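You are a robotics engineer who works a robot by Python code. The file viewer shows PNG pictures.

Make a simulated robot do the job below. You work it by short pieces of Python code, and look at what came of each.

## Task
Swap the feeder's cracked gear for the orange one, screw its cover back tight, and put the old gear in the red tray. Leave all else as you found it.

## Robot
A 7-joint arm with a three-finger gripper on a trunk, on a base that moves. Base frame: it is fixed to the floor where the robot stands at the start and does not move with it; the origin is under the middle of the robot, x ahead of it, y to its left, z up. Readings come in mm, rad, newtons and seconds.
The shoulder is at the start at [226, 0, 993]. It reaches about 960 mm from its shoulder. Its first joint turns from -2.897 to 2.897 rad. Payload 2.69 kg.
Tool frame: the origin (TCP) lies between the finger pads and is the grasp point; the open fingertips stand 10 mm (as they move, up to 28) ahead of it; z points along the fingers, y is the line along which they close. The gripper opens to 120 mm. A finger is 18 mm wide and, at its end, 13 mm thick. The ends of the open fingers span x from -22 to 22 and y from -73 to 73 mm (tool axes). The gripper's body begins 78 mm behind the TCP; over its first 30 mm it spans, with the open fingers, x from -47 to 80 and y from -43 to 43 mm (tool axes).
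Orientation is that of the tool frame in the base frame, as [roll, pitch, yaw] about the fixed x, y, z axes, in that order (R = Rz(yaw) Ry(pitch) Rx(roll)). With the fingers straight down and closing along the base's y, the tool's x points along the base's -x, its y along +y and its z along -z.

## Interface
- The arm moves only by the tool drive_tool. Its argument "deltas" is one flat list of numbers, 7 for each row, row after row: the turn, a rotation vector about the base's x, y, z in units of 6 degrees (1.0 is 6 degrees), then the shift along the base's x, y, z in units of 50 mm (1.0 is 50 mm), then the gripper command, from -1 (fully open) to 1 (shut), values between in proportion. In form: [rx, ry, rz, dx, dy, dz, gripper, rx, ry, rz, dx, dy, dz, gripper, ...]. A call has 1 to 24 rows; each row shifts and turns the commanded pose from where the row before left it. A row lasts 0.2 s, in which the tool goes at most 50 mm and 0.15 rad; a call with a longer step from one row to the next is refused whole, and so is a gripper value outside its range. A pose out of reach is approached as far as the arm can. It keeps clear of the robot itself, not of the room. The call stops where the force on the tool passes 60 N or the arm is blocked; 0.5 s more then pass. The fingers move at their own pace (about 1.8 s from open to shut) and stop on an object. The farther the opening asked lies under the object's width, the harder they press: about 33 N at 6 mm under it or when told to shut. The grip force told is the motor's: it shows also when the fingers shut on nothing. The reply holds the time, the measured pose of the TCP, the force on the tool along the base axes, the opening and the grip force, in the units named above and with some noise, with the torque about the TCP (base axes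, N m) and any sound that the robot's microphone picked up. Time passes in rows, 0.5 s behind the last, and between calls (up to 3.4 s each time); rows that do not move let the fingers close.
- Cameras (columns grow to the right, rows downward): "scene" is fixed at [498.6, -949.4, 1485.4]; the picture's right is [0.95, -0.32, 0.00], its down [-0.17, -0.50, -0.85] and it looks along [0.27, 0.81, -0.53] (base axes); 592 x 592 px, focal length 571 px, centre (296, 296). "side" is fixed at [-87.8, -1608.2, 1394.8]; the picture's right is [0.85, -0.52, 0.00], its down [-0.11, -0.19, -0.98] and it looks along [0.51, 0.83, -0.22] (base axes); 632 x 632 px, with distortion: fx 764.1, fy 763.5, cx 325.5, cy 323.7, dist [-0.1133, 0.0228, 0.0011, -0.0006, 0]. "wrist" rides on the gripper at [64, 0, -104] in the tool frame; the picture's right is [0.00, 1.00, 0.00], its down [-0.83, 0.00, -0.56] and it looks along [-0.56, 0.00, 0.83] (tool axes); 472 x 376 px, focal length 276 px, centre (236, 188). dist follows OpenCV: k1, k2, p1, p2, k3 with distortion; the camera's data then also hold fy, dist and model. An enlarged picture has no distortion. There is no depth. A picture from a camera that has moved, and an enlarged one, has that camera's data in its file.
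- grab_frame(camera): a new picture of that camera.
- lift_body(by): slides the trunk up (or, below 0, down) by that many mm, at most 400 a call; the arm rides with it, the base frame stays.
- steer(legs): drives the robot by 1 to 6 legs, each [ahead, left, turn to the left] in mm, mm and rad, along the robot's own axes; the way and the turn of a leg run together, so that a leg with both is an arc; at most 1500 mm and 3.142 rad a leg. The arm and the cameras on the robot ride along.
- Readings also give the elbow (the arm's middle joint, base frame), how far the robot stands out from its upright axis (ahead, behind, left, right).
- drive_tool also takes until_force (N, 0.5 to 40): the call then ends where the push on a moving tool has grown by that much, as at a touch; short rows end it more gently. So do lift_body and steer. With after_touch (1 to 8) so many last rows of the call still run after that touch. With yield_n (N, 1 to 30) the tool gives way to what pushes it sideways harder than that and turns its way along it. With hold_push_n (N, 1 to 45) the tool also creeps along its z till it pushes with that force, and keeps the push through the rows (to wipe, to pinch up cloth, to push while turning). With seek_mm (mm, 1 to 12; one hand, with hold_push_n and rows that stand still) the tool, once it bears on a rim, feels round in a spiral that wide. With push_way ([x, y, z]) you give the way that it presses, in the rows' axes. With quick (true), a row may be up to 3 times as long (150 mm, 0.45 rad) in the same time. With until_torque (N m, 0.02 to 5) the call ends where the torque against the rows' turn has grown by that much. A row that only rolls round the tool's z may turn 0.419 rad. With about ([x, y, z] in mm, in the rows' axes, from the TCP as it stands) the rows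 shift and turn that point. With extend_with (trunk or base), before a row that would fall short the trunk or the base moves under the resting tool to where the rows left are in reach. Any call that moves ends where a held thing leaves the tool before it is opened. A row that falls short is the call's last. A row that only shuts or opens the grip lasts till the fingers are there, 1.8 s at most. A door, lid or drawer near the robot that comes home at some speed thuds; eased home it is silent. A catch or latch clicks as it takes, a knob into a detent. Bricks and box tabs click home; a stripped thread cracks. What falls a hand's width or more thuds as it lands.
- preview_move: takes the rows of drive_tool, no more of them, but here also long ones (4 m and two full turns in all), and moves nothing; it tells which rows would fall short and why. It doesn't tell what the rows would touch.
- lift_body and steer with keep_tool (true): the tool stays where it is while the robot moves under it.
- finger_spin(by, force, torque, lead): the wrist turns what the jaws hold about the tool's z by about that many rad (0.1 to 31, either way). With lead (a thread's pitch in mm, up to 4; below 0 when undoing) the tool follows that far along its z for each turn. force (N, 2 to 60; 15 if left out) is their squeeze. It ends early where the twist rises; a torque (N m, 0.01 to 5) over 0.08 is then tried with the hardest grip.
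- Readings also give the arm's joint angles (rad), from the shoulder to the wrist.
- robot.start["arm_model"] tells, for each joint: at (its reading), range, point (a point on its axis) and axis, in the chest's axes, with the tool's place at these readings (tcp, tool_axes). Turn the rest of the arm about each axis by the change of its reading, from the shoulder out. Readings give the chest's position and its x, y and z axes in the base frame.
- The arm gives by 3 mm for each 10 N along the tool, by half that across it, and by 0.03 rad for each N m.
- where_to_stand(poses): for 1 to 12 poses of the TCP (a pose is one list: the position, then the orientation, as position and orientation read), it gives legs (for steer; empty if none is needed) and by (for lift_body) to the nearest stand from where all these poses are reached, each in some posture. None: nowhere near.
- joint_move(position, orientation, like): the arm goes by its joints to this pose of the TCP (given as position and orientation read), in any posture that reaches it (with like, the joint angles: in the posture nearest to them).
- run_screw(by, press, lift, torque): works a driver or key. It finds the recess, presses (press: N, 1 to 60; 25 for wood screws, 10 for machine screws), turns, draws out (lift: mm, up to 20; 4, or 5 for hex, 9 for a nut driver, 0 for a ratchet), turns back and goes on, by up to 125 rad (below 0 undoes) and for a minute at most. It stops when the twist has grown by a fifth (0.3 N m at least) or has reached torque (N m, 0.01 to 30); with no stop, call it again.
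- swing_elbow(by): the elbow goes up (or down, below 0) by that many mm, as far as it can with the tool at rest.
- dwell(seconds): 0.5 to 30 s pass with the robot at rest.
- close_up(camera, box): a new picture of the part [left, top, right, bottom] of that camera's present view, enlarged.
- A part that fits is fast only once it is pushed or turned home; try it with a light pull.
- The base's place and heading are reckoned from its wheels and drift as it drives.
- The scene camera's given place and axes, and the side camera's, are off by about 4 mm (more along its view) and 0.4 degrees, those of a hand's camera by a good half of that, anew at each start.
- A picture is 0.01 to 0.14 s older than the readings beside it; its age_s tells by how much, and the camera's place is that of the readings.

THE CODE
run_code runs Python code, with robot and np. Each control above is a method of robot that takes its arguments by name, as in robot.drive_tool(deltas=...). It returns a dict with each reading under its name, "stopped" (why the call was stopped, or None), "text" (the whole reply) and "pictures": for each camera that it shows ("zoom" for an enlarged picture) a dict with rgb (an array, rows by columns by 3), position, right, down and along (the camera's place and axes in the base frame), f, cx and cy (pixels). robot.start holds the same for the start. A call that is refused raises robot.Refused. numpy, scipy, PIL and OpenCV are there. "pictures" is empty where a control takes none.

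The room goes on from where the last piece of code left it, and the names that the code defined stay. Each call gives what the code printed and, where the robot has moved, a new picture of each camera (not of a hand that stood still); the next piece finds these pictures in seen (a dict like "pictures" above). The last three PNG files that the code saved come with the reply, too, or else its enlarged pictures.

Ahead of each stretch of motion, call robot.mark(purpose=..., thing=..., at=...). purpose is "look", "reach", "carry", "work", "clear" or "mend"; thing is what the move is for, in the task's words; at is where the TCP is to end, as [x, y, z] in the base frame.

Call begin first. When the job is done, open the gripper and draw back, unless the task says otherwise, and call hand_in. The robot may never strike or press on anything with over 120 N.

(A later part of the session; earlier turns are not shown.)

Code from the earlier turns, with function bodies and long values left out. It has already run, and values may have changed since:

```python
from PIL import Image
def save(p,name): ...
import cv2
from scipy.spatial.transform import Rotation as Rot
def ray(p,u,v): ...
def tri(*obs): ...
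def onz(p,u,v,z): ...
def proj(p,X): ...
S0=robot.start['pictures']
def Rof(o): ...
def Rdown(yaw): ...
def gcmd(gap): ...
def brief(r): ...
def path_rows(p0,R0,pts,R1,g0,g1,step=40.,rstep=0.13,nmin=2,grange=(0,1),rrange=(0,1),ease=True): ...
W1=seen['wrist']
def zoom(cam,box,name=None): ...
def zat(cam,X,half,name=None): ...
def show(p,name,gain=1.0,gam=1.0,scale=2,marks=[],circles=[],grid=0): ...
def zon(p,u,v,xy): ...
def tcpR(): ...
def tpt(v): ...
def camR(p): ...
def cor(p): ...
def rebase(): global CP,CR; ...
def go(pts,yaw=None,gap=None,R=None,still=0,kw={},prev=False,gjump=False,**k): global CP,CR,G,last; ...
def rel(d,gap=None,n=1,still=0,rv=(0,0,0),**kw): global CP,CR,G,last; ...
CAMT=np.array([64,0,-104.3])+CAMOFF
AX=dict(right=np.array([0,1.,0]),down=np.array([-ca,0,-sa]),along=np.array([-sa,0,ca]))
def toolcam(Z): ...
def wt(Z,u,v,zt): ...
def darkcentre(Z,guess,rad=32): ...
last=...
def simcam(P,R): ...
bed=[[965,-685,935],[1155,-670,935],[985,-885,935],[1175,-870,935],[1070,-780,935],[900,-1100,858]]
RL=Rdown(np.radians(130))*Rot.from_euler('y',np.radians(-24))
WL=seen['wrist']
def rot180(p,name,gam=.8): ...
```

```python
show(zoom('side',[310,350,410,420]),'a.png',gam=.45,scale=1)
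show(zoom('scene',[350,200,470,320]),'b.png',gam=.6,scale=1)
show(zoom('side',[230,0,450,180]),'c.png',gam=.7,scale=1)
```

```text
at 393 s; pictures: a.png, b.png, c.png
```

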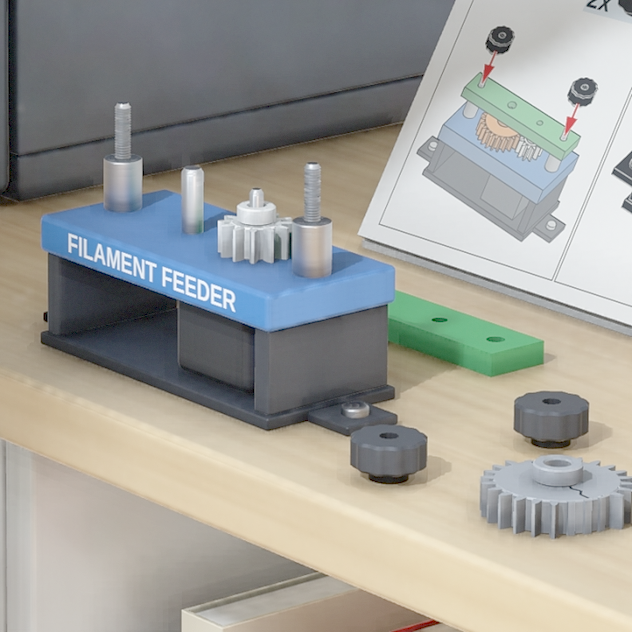

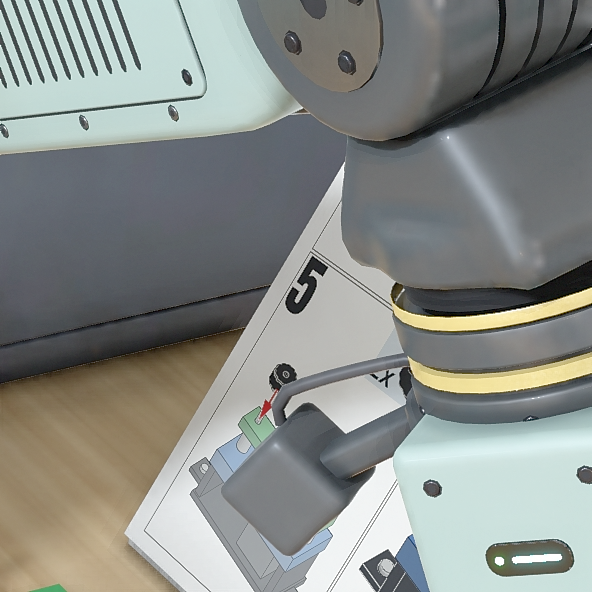

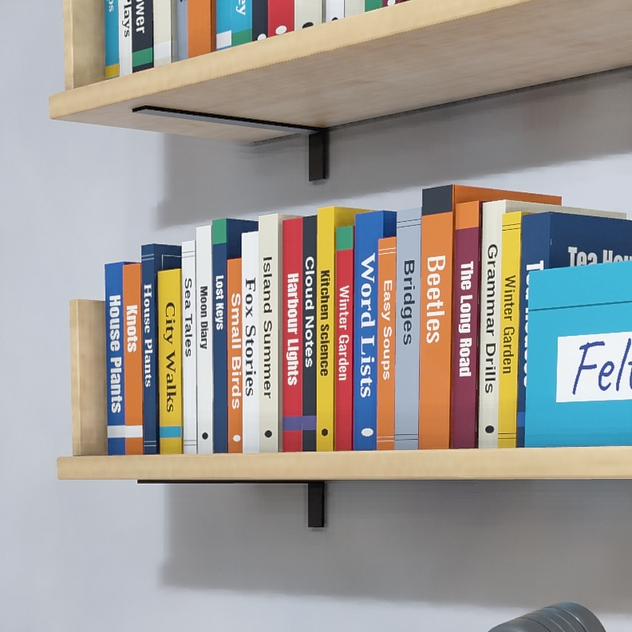

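```python
show(zoom('side',[300,400,532,632]),'a.png',gam=.6,scale=1)
show(zoom('scene',[40,100,240,230]),'b.png',gam=.7,scale=1)
show(zoom('side',[0,0,240,330]),'c.png',gam=.7,scale=1)
```

```text
at 393 s; pictures: a.png, b.png, c.png
```

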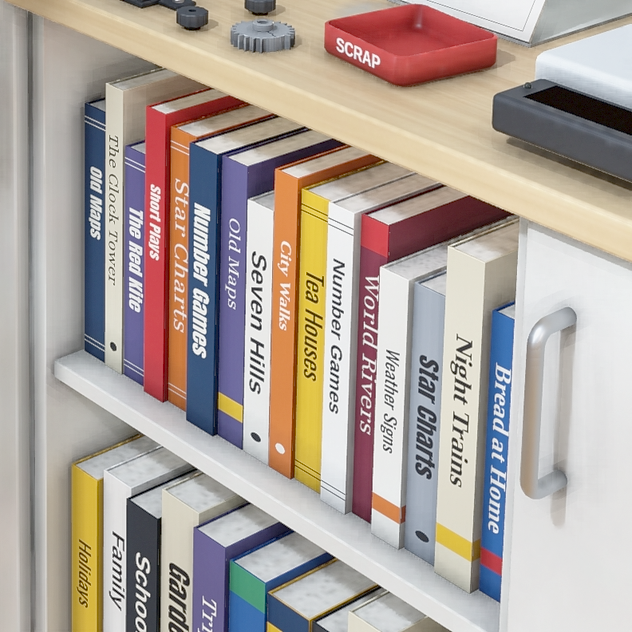

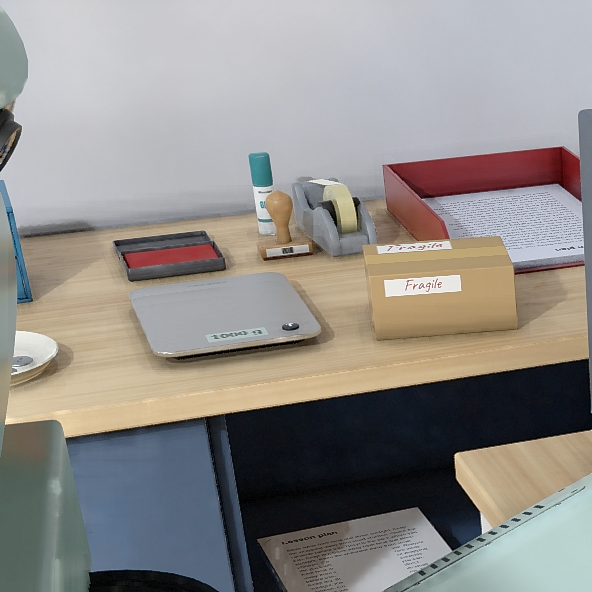

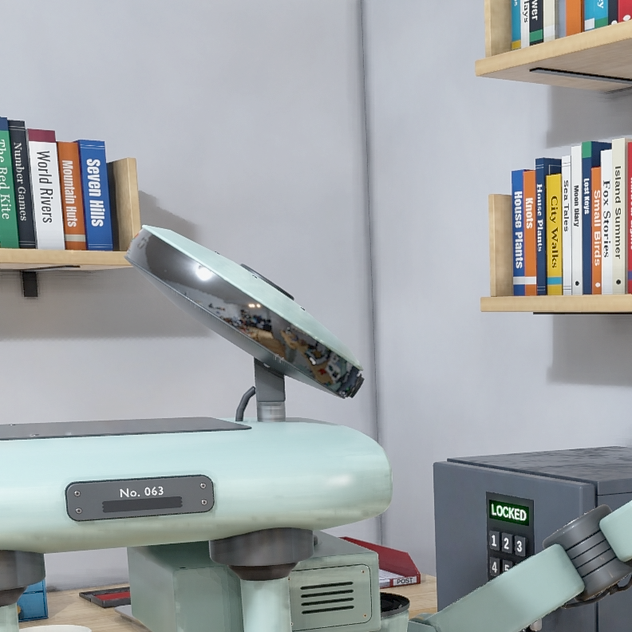

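```python
rot180(zoom('wrist',[50,235,140,325]),'a.png',gam=1.3)
rot180(zoom('wrist',[110,195,250,305]),'b.png',gam=1.1)
rot180(zoom('wrist',[0,60,130,330]),'c.png',gam=1.0)
for uv in [(150,262),(110,250),(95,245),(140,280),(100,290),(80,300)]: print(uv,onz(cor(WL),*uv,858))
```

```text
(150, 262) [ 1165.4  -1303.76   858.  ]
(110, 250) [ 1029.61 -1276.18   858.  ]
(95, 245) [  984.47 -1263.28   858.  ]
(140, 280) [ 1236.34 -1539.93   858.  ]
(100, 290) [ 1175.89 -1823.72   858.  ]
(80, 300) [ 1173.59 -2130.28   858.  ]
at 393 s; pictures: a.png, b.png, c.png
```

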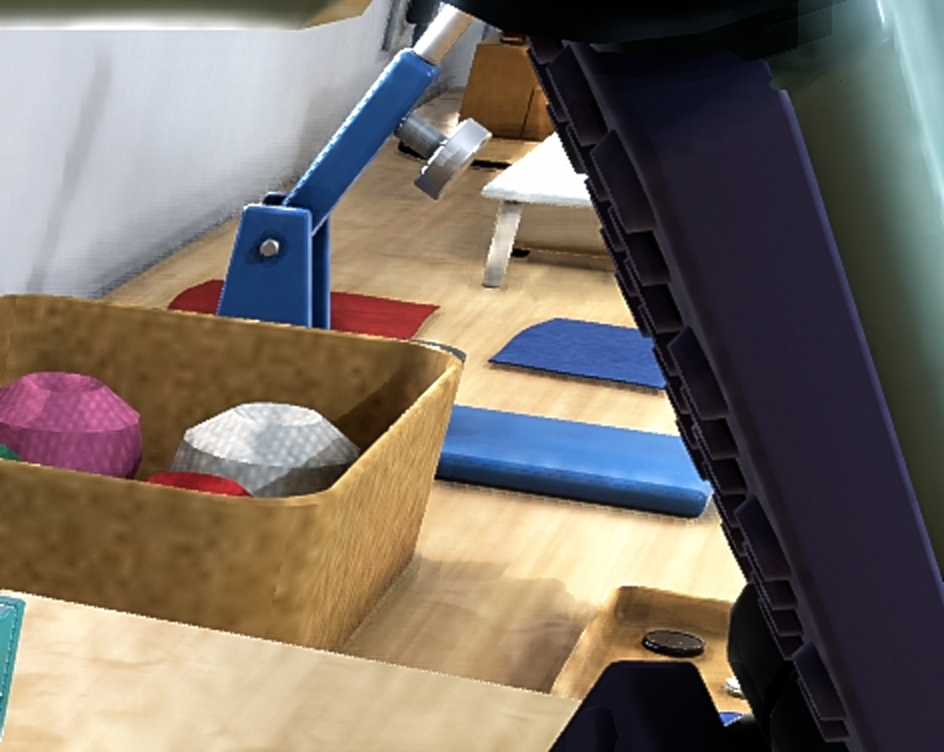

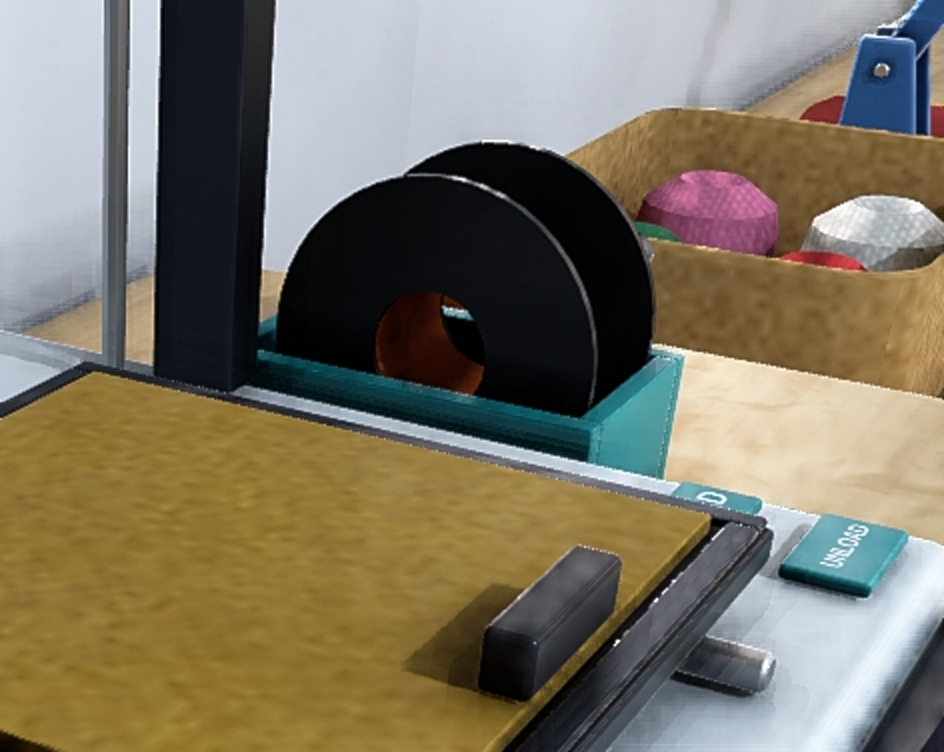

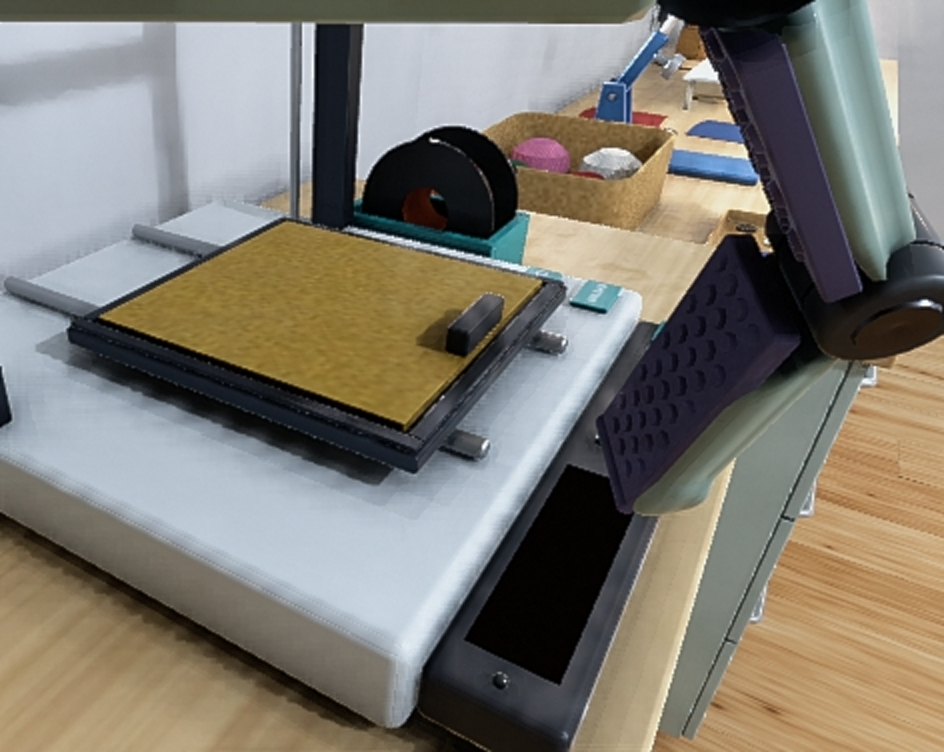

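```python
def orange(p):
    h=cv2.cvtColor(p['rgb'],cv2.COLOR_RGB2HSV); return ((h[...,0]>=5)&(h[...,0]<=15)&(h[...,1]>165)&(h[...,2]>60)).astype(np.uint8)
def omark(p):
    m=cv2.dilate(orange(p),np.ones((3,3),np.uint8)); im=(p['rgb'].mean(2,keepdims=True).repeat(3,2)*.8).astype(np.uint8); im[m>0]=(255,90,0); return im
Image.fromarray(np.hstack([cv2.resize(omark(S0['scene']),(632,632)),omark(S0['side'])])).save('a.png')
Image.fromarray(np.hstack([cv2.resize(omark(seen['scene']),(632,632)),omark(seen['side'])])).save('b.png')
Image.fromarray(np.hstack([omark(W1),omark(WL)])).save('c.png')
import os; print(sorted(os.listdir('.'))[:12], len(os.listdir('.')))
```

```text
['.link', '.mark', '.new', '.shown', 'a.png', 'b.png', 'c.png', 'now.json', 'pics', 'printed.txt'] 10
at 393 s; pictures: a.png, b.png, c.png
```

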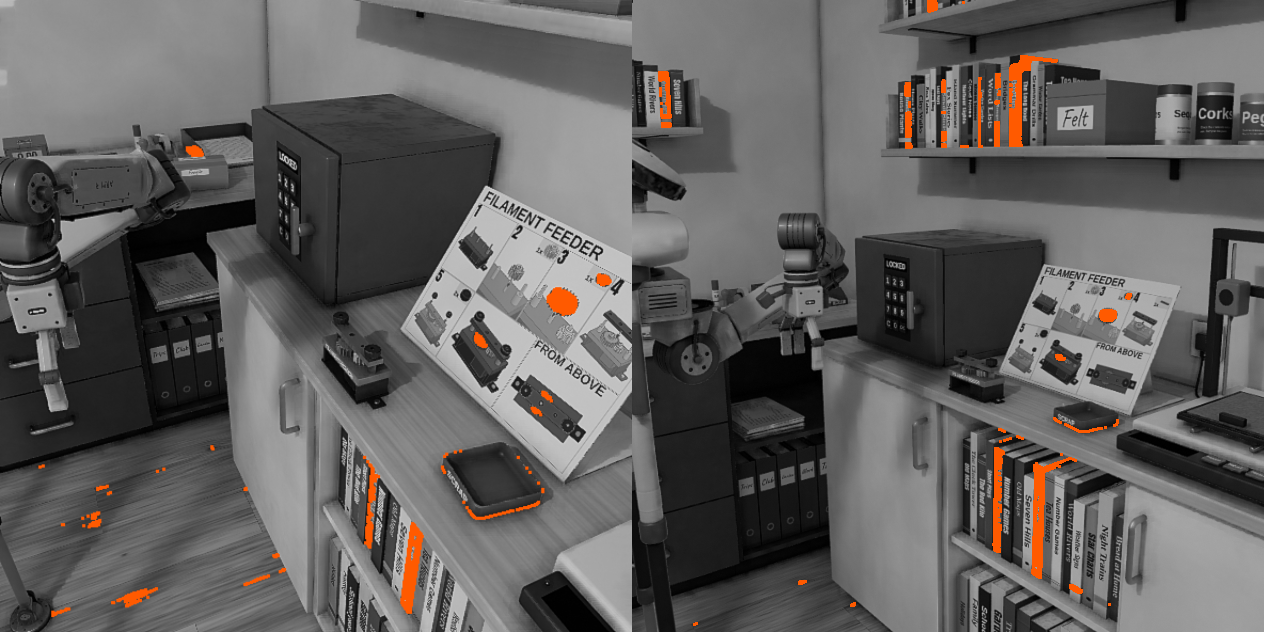

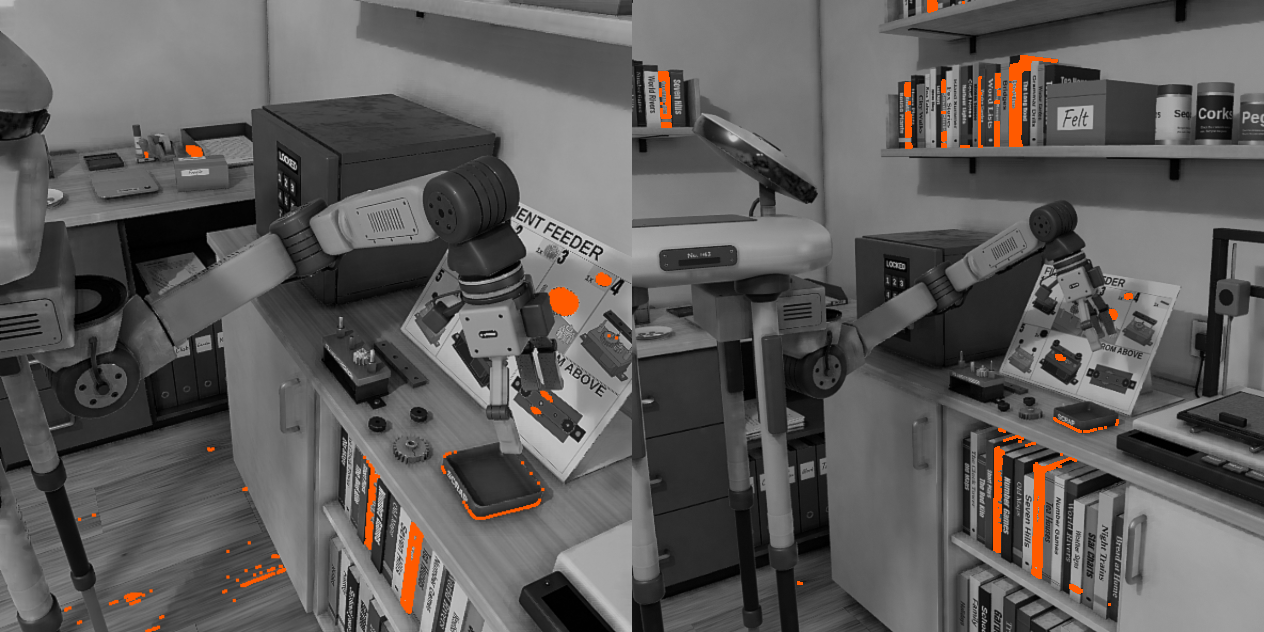

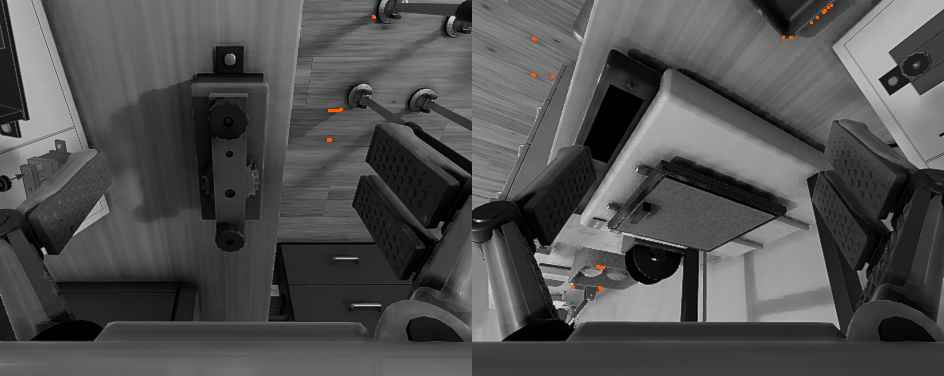

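```python
show(zoom('scene',[160,110,220,170]),'a.png',scale=1)
P=[800,-720,1210]
for yaw,tilt in ((108,25),(108,35),(100,40)):
    R=Rdown(np.radians(yaw))*Rot.from_euler('y',np.radians(-tilt))
    print(yaw,tilt,R.apply([0,0,1]),np.array([proj(simcam(P,R),b) for b in [[860,-1000,858],[880,-1270,858],[1280,-1230,858],[1250,-1000,858],[950,-2200,800],[1400,-2200,800]]]).round().tolist())
RL=Rdown(np.radians(108))*Rot.from_euler('y',np.radians(-35))
go([P],R=RL,gap=120,prev=True)
```

```text
108 25 [ 0.13 -0.4  -0.91] [[221.0, 109.0], [203.0, 181.0], [333.0, 196.0], [380.0, 148.0], [181.0, 258.0], [254.0, 265.0]]
108 35 [ 0.18 -0.55 -0.82] [[220.0, 66.0], [202.0, 140.0], [334.0, 154.0], [385.0, 107.0], [183.0, 212.0], [254.0, 218.0]]
100 40 [ 0.11 -0.63 -0.77] [[242.0, 43.0], [230.0, 120.0], [371.0, 125.0], [429.0, 69.0], [218.0, 191.0], [289.0, 194.0]]
8 every row is in reach
at 393 s; pictures: scene, wrist, side, a.png
```

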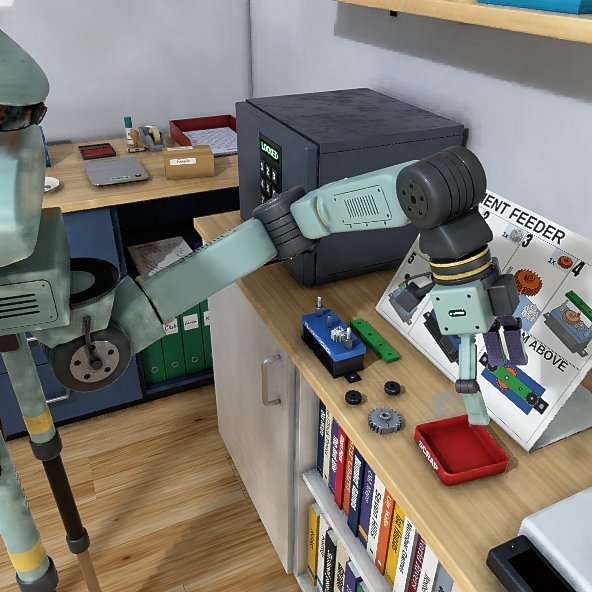

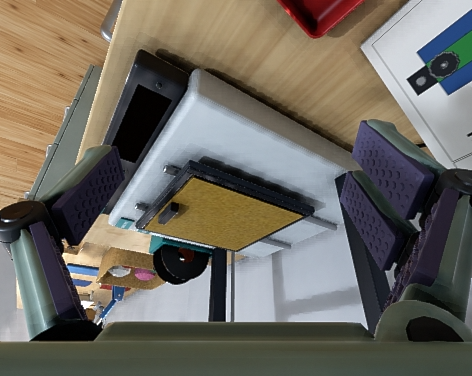

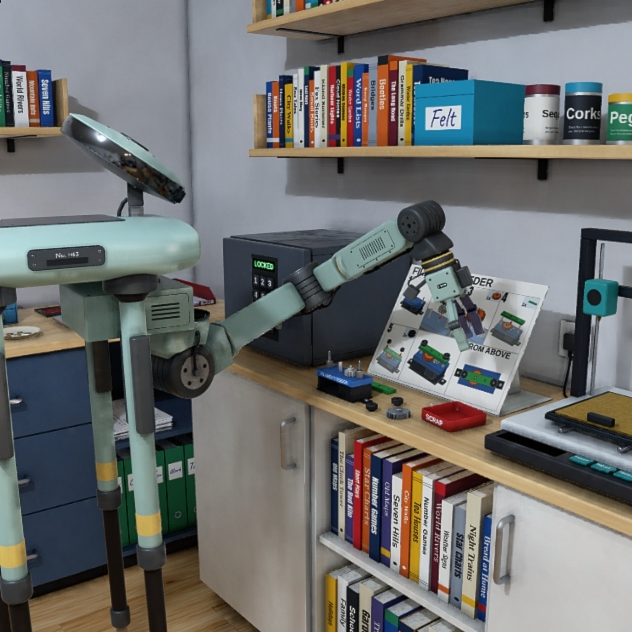

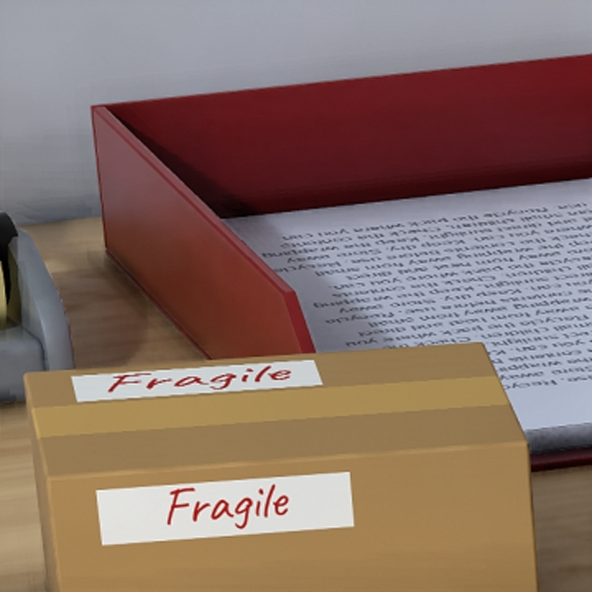

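```python
RL=Rdown(np.radians(102))*Rot.from_euler('y',np.radians(-36))
robot.mark(purpose='look',thing='orange gear',at=P)
go([P],R=RL,gap=120)
WL2=robot.grab_frame(camera='wrist')['pictures']['wrist']; rot180(WL2,'a.png',gam=1)
rot180(zoom('wrist',[170,40,390,215]),'b.png',gam=1.1)
```

```text
t 396.0 pos [801.2, -716.5, 1208.8] ori [-3.137, 0.627, 1.79] F [-0.2, 0.1, 0.5] T [-0.01, 0.03, 0.0] gap 118.5 grip 0.0 stop None
  q [0.269, 1.969, 0.894, 1.077, 1.58, 1.714, 3.011] elbow [725.2, -325.4, 1147.1] chest [323.7, -213.1, 988.0]
  >> joints allow a turn about the tool's z of: [0.0, -5.934]
  cmd [ 800. -720. 1210.] err [ 1.2  3.5 -1.2] tilt [0.5  3.91 7.07]
at 396 s; pictures: scene, wrist, side, a.png, b.png
```

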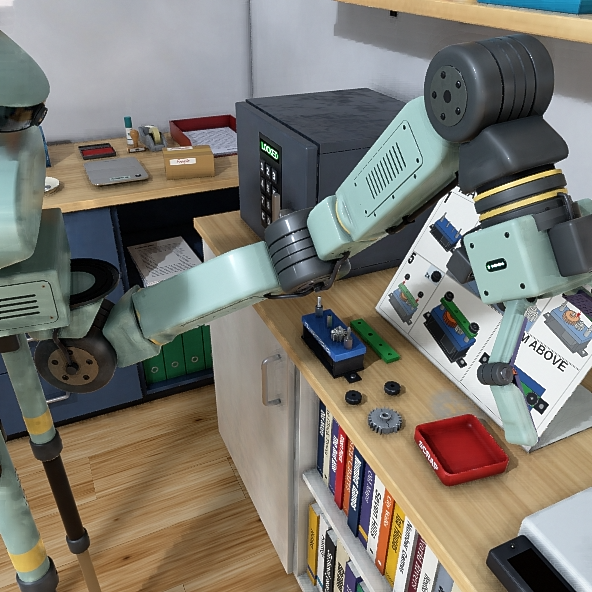

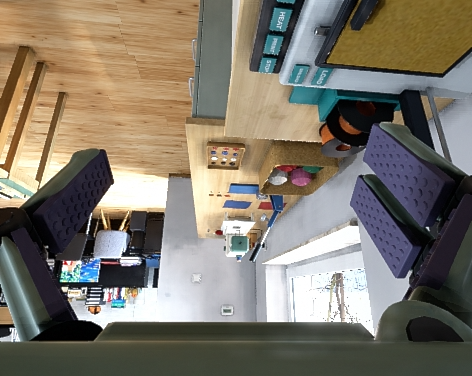

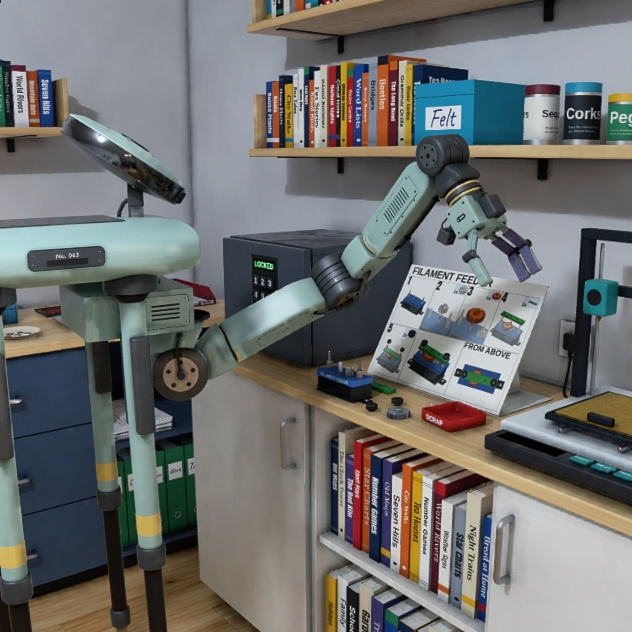

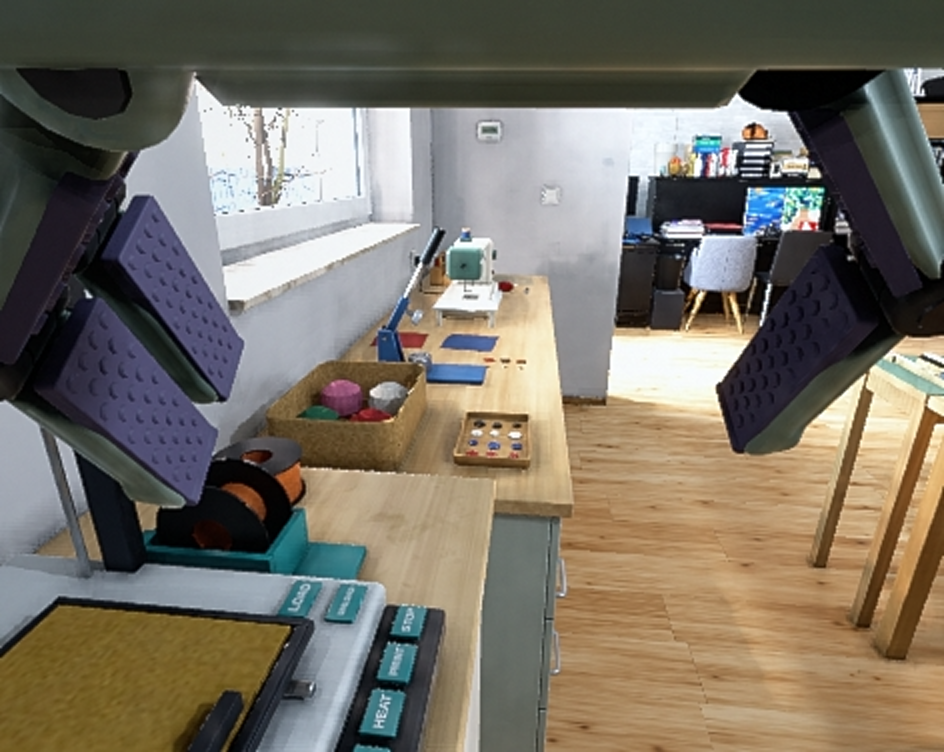

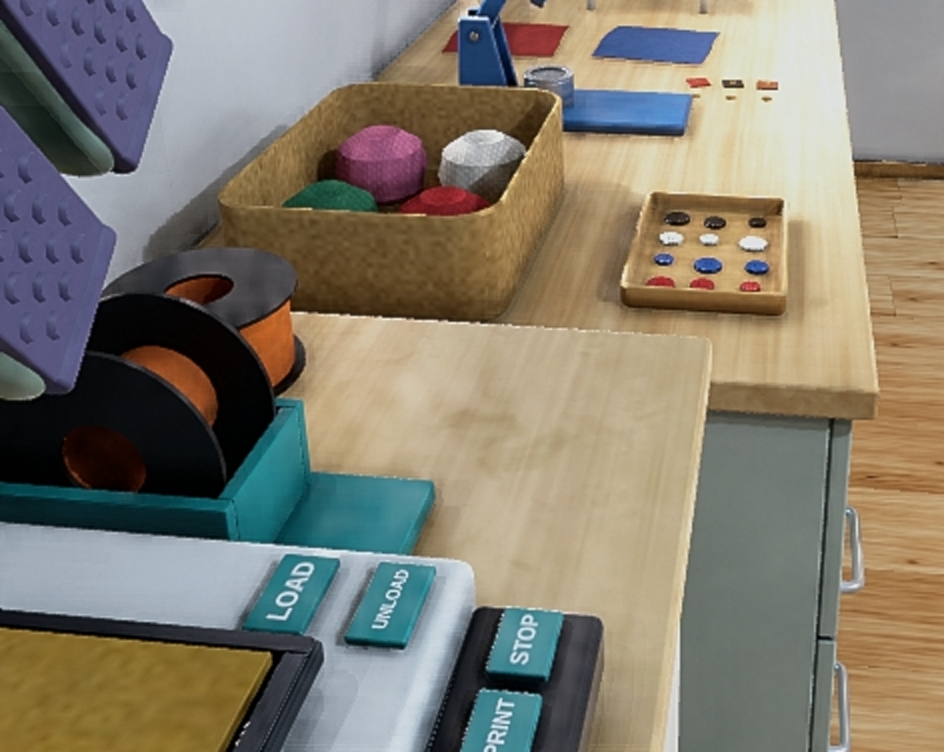

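```python
rot180(zoom('wrist',[0,140,100,220]),'a.png',gam=1)
rot180(zoom('wrist',[180,180,290,268]),'b.png',gam=1.3)
for uv in [(26,48),(40,63),(62,93)]: print(uv,onz(cor(WL2),*uv,0))
print(cor(WL2)['position'])
```

```text
(26, 48) [ -117.09 -2010.17     0.  ]
(40, 63) [  -87.69 -2115.01     0.  ]
(62, 93) [  -55.74 -2382.11     0.  ]
[ 775.22 -602.6  1256.81]
at 396 s; pictures: a.png, b.png
```

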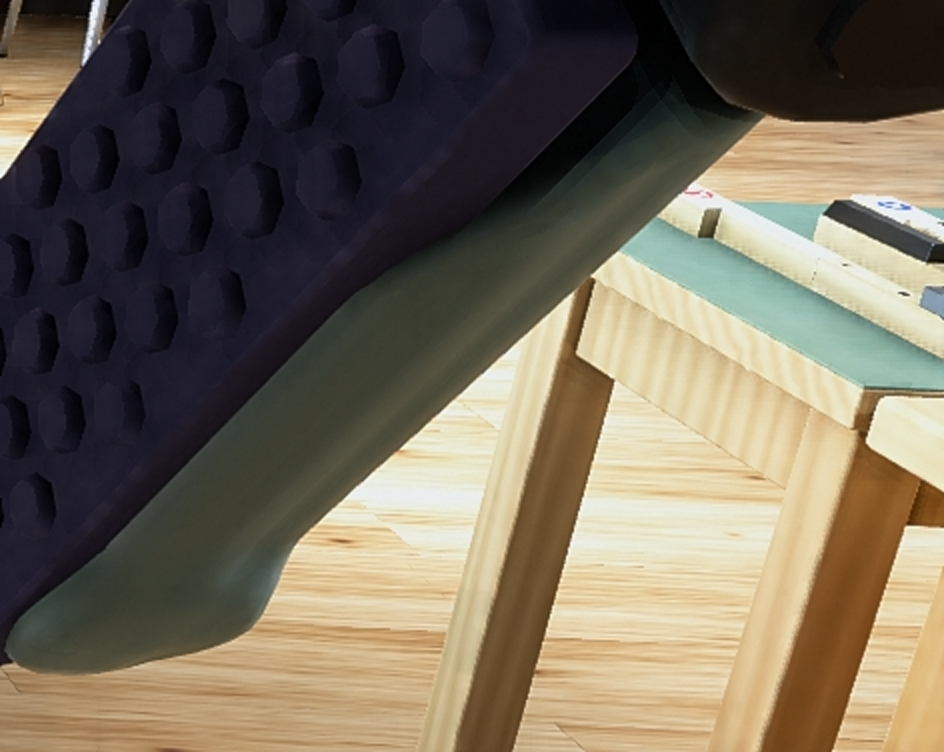

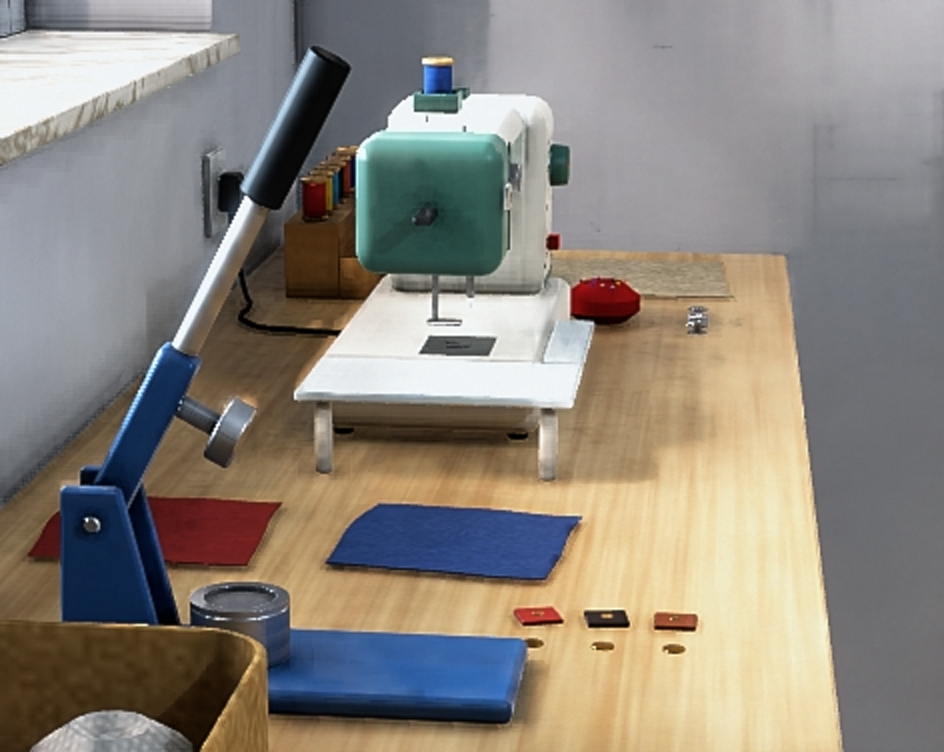

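```python
P=[130,-880,1230]
RL=Rdown(np.radians(48))*Rot.from_euler('y',np.radians(-54))
go([[600,-880,1225],[350,-930,1230],P],R=RL,prev=True)
```

```text
20 would fall short: row 1, 6, 7 (row 1: joint 7 at its end (1 is at the shoulder); short by 22.0 mm and 0.035 rad; another posture of the arm reaches the last pose; with extend_with the robot looks for a place from which the rows are in reach)
at 396 s; pictures: scene, wrist, side
```

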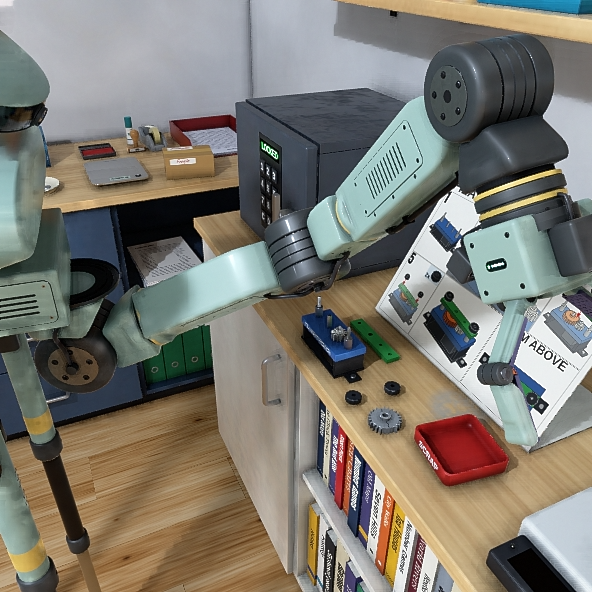

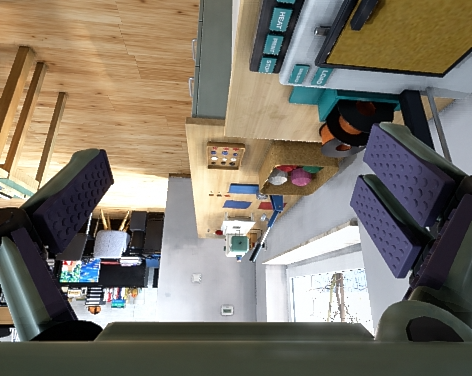

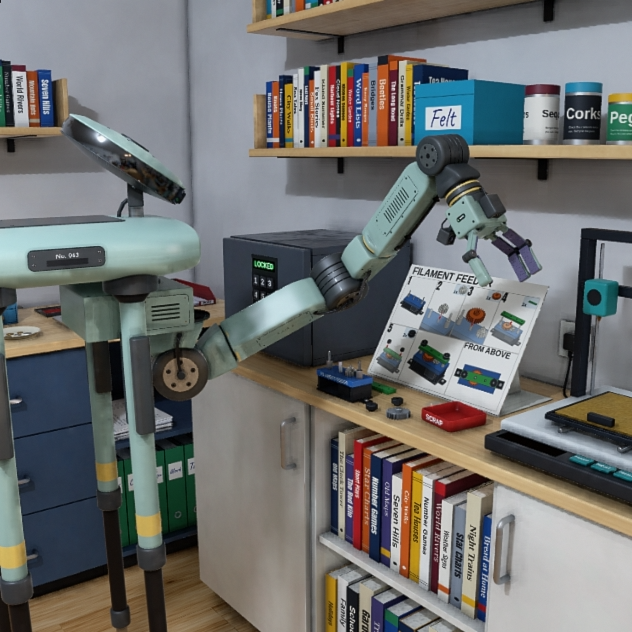

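```python
P=[150,-860,1215]
RL=Rdown(np.radians(52))*Rot.from_euler('y',np.radians(-53))
go([[600,-820,1205],[380,-880,1210],P],R=RL,prev=True,rrange=(.18,1))
```

```text
19 every row is in reach
at 396 s; pictures: scene, wrist, side
```

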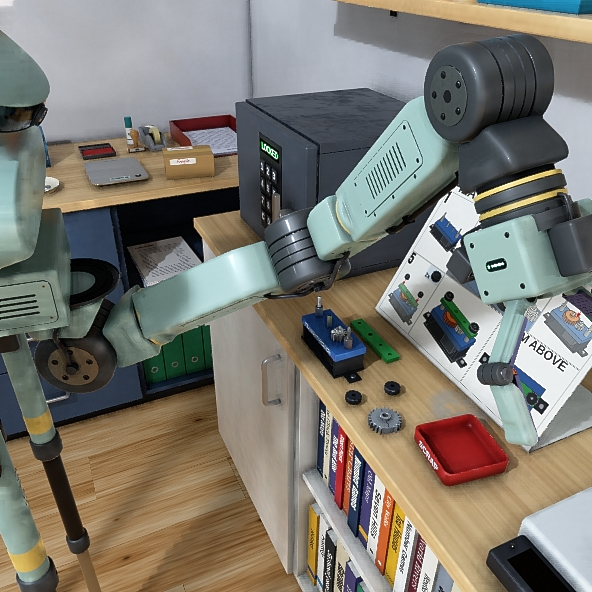

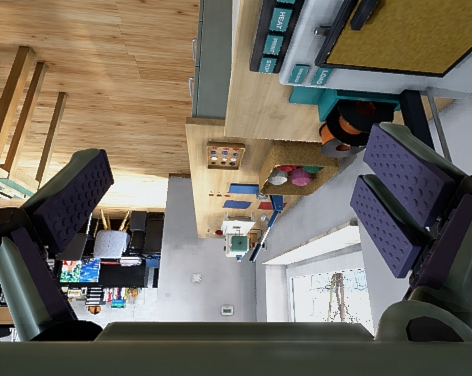

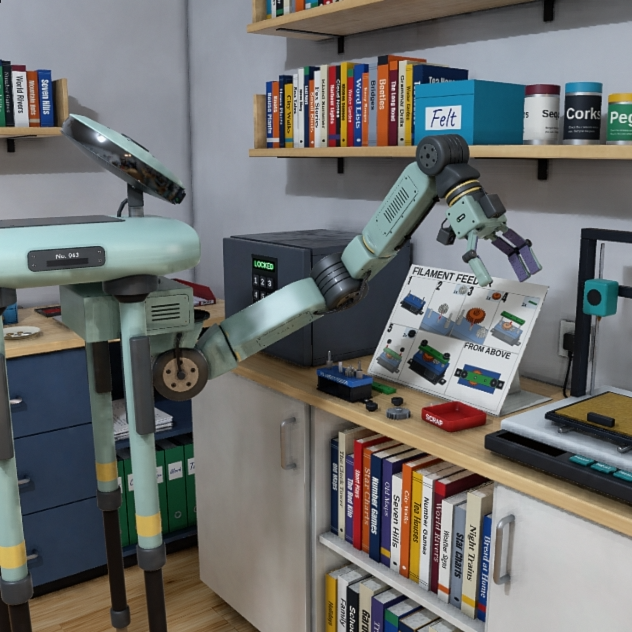

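```python
robot.mark(purpose='look',thing='orange gear',at=P)
go([[600,-820,1205],[380,-880,1210],P],R=RL,rrange=(.18,1))
WL3=robot.grab_frame(camera='wrist')['pictures']['wrist']; rot180(WL3,'a.png',gam=1)
```

```text
t 400.3 pos [149.9, -862.5, 1214.6] ori [-3.141, 0.925, 0.911] F [0.0, 1.1, 0.4] T [0.06, 0.06, -0.02] gap 118.5 grip 0.0 stop None
  q [1.234, 1.988, 1.082, 1.166, 1.618, 1.276, 2.834] elbow [497.2, -530.0, 1149.6] chest [323.8, -213.1, 988.4]
  >> joints allow a turn about the tool's z of: [0.175, -5.934]
  cmd [ 150. -860. 1215.] err [-0.1 -2.5 -0.4] tilt [0.24 0.27 2.96]
at 400 s; pictures: scene, wrist, side, a.png
```

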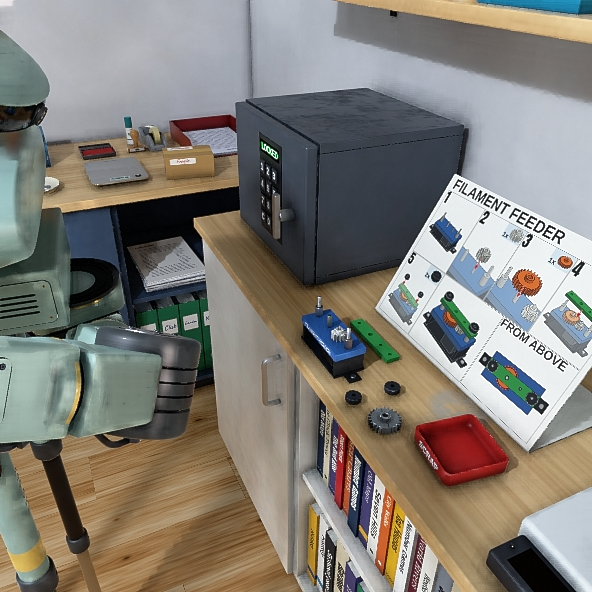

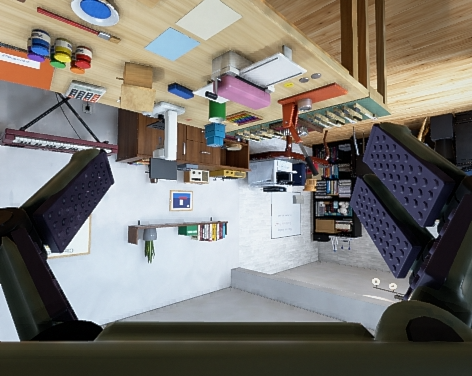

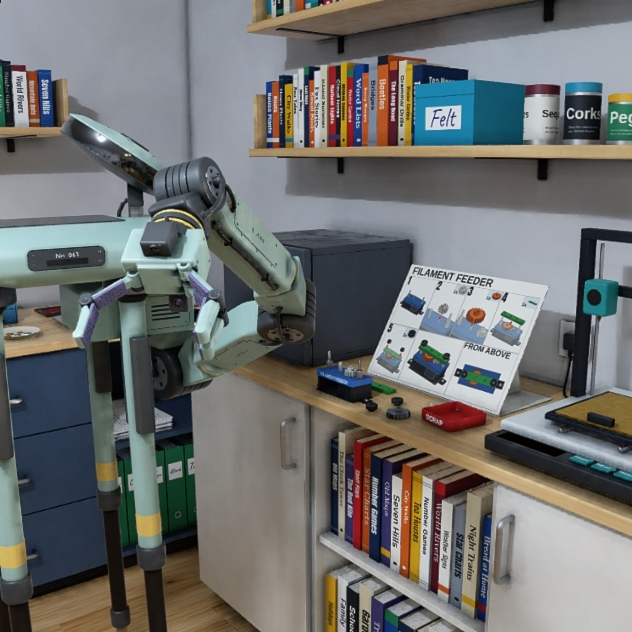

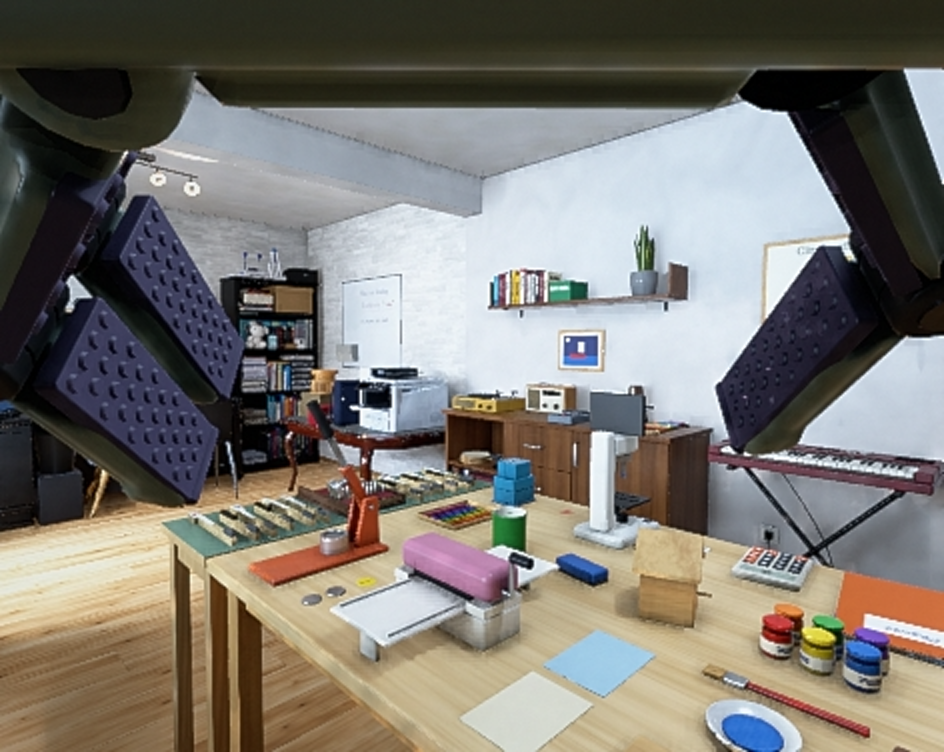

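```python
rot180(zoom('wrist',[0,0,160,128]),'a.png',gam=1.1)
rot180(zoom('wrist',[120,30,280,158]),'b.png',gam=1.1)
rot180(zoom('wrist',[240,40,400,168]),'c.png',gam=1.1)
```

```text
at 400 s; pictures: a.png, b.png, c.png
```

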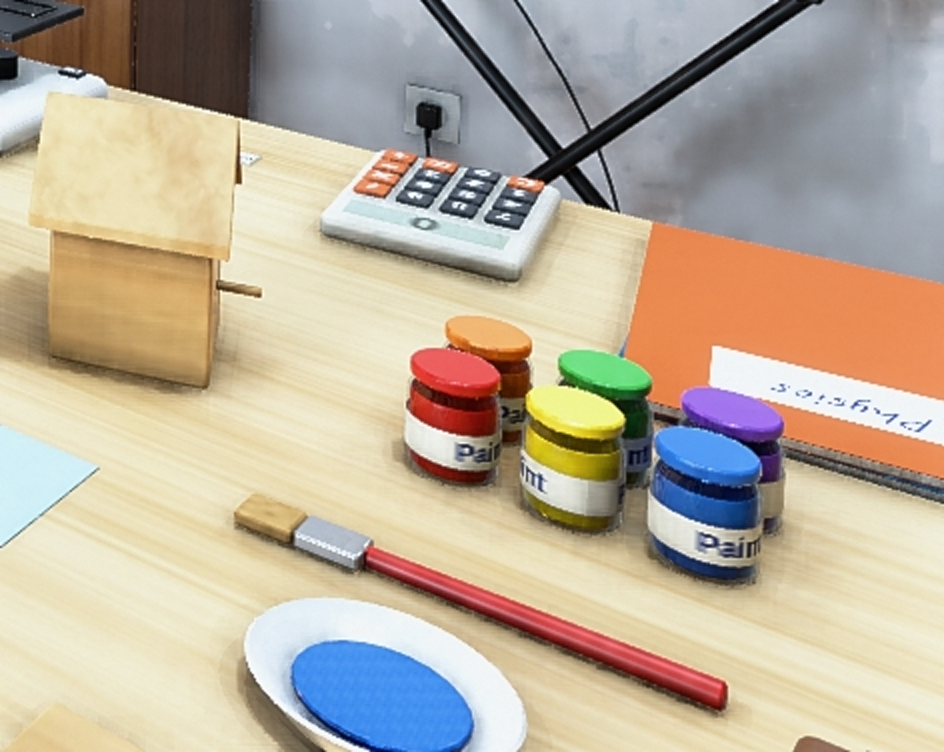

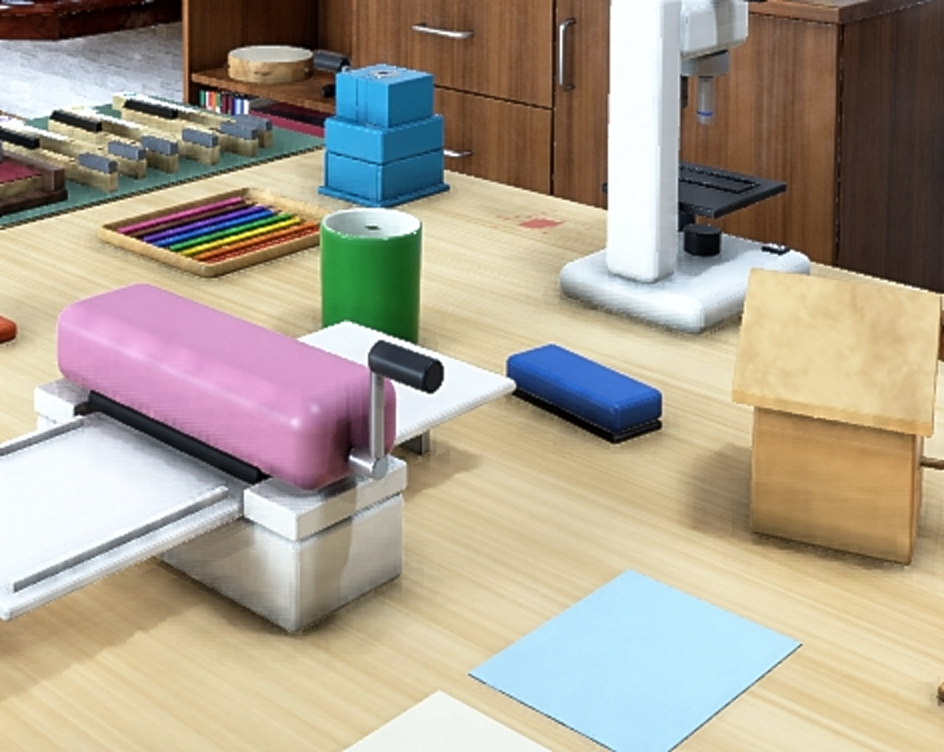

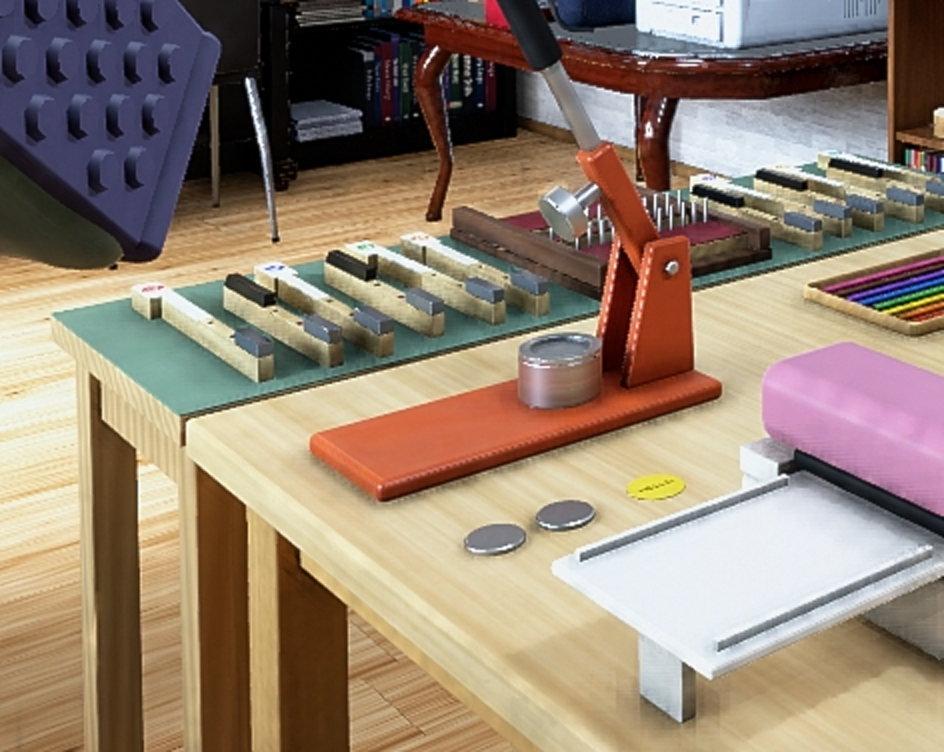

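```python
show(zoom('side',[490,340,590,430]),'a.png',gam=.7,scale=1)
show(zoom('scene',[340,215,440,315]),'b.png',gam=.7,scale=1)
show(zoom('scene',[180,180,330,330]),'c.png',gam=.7,scale=1)
```

```text
at 400 s; pictures: a.png, b.png, c.png
```

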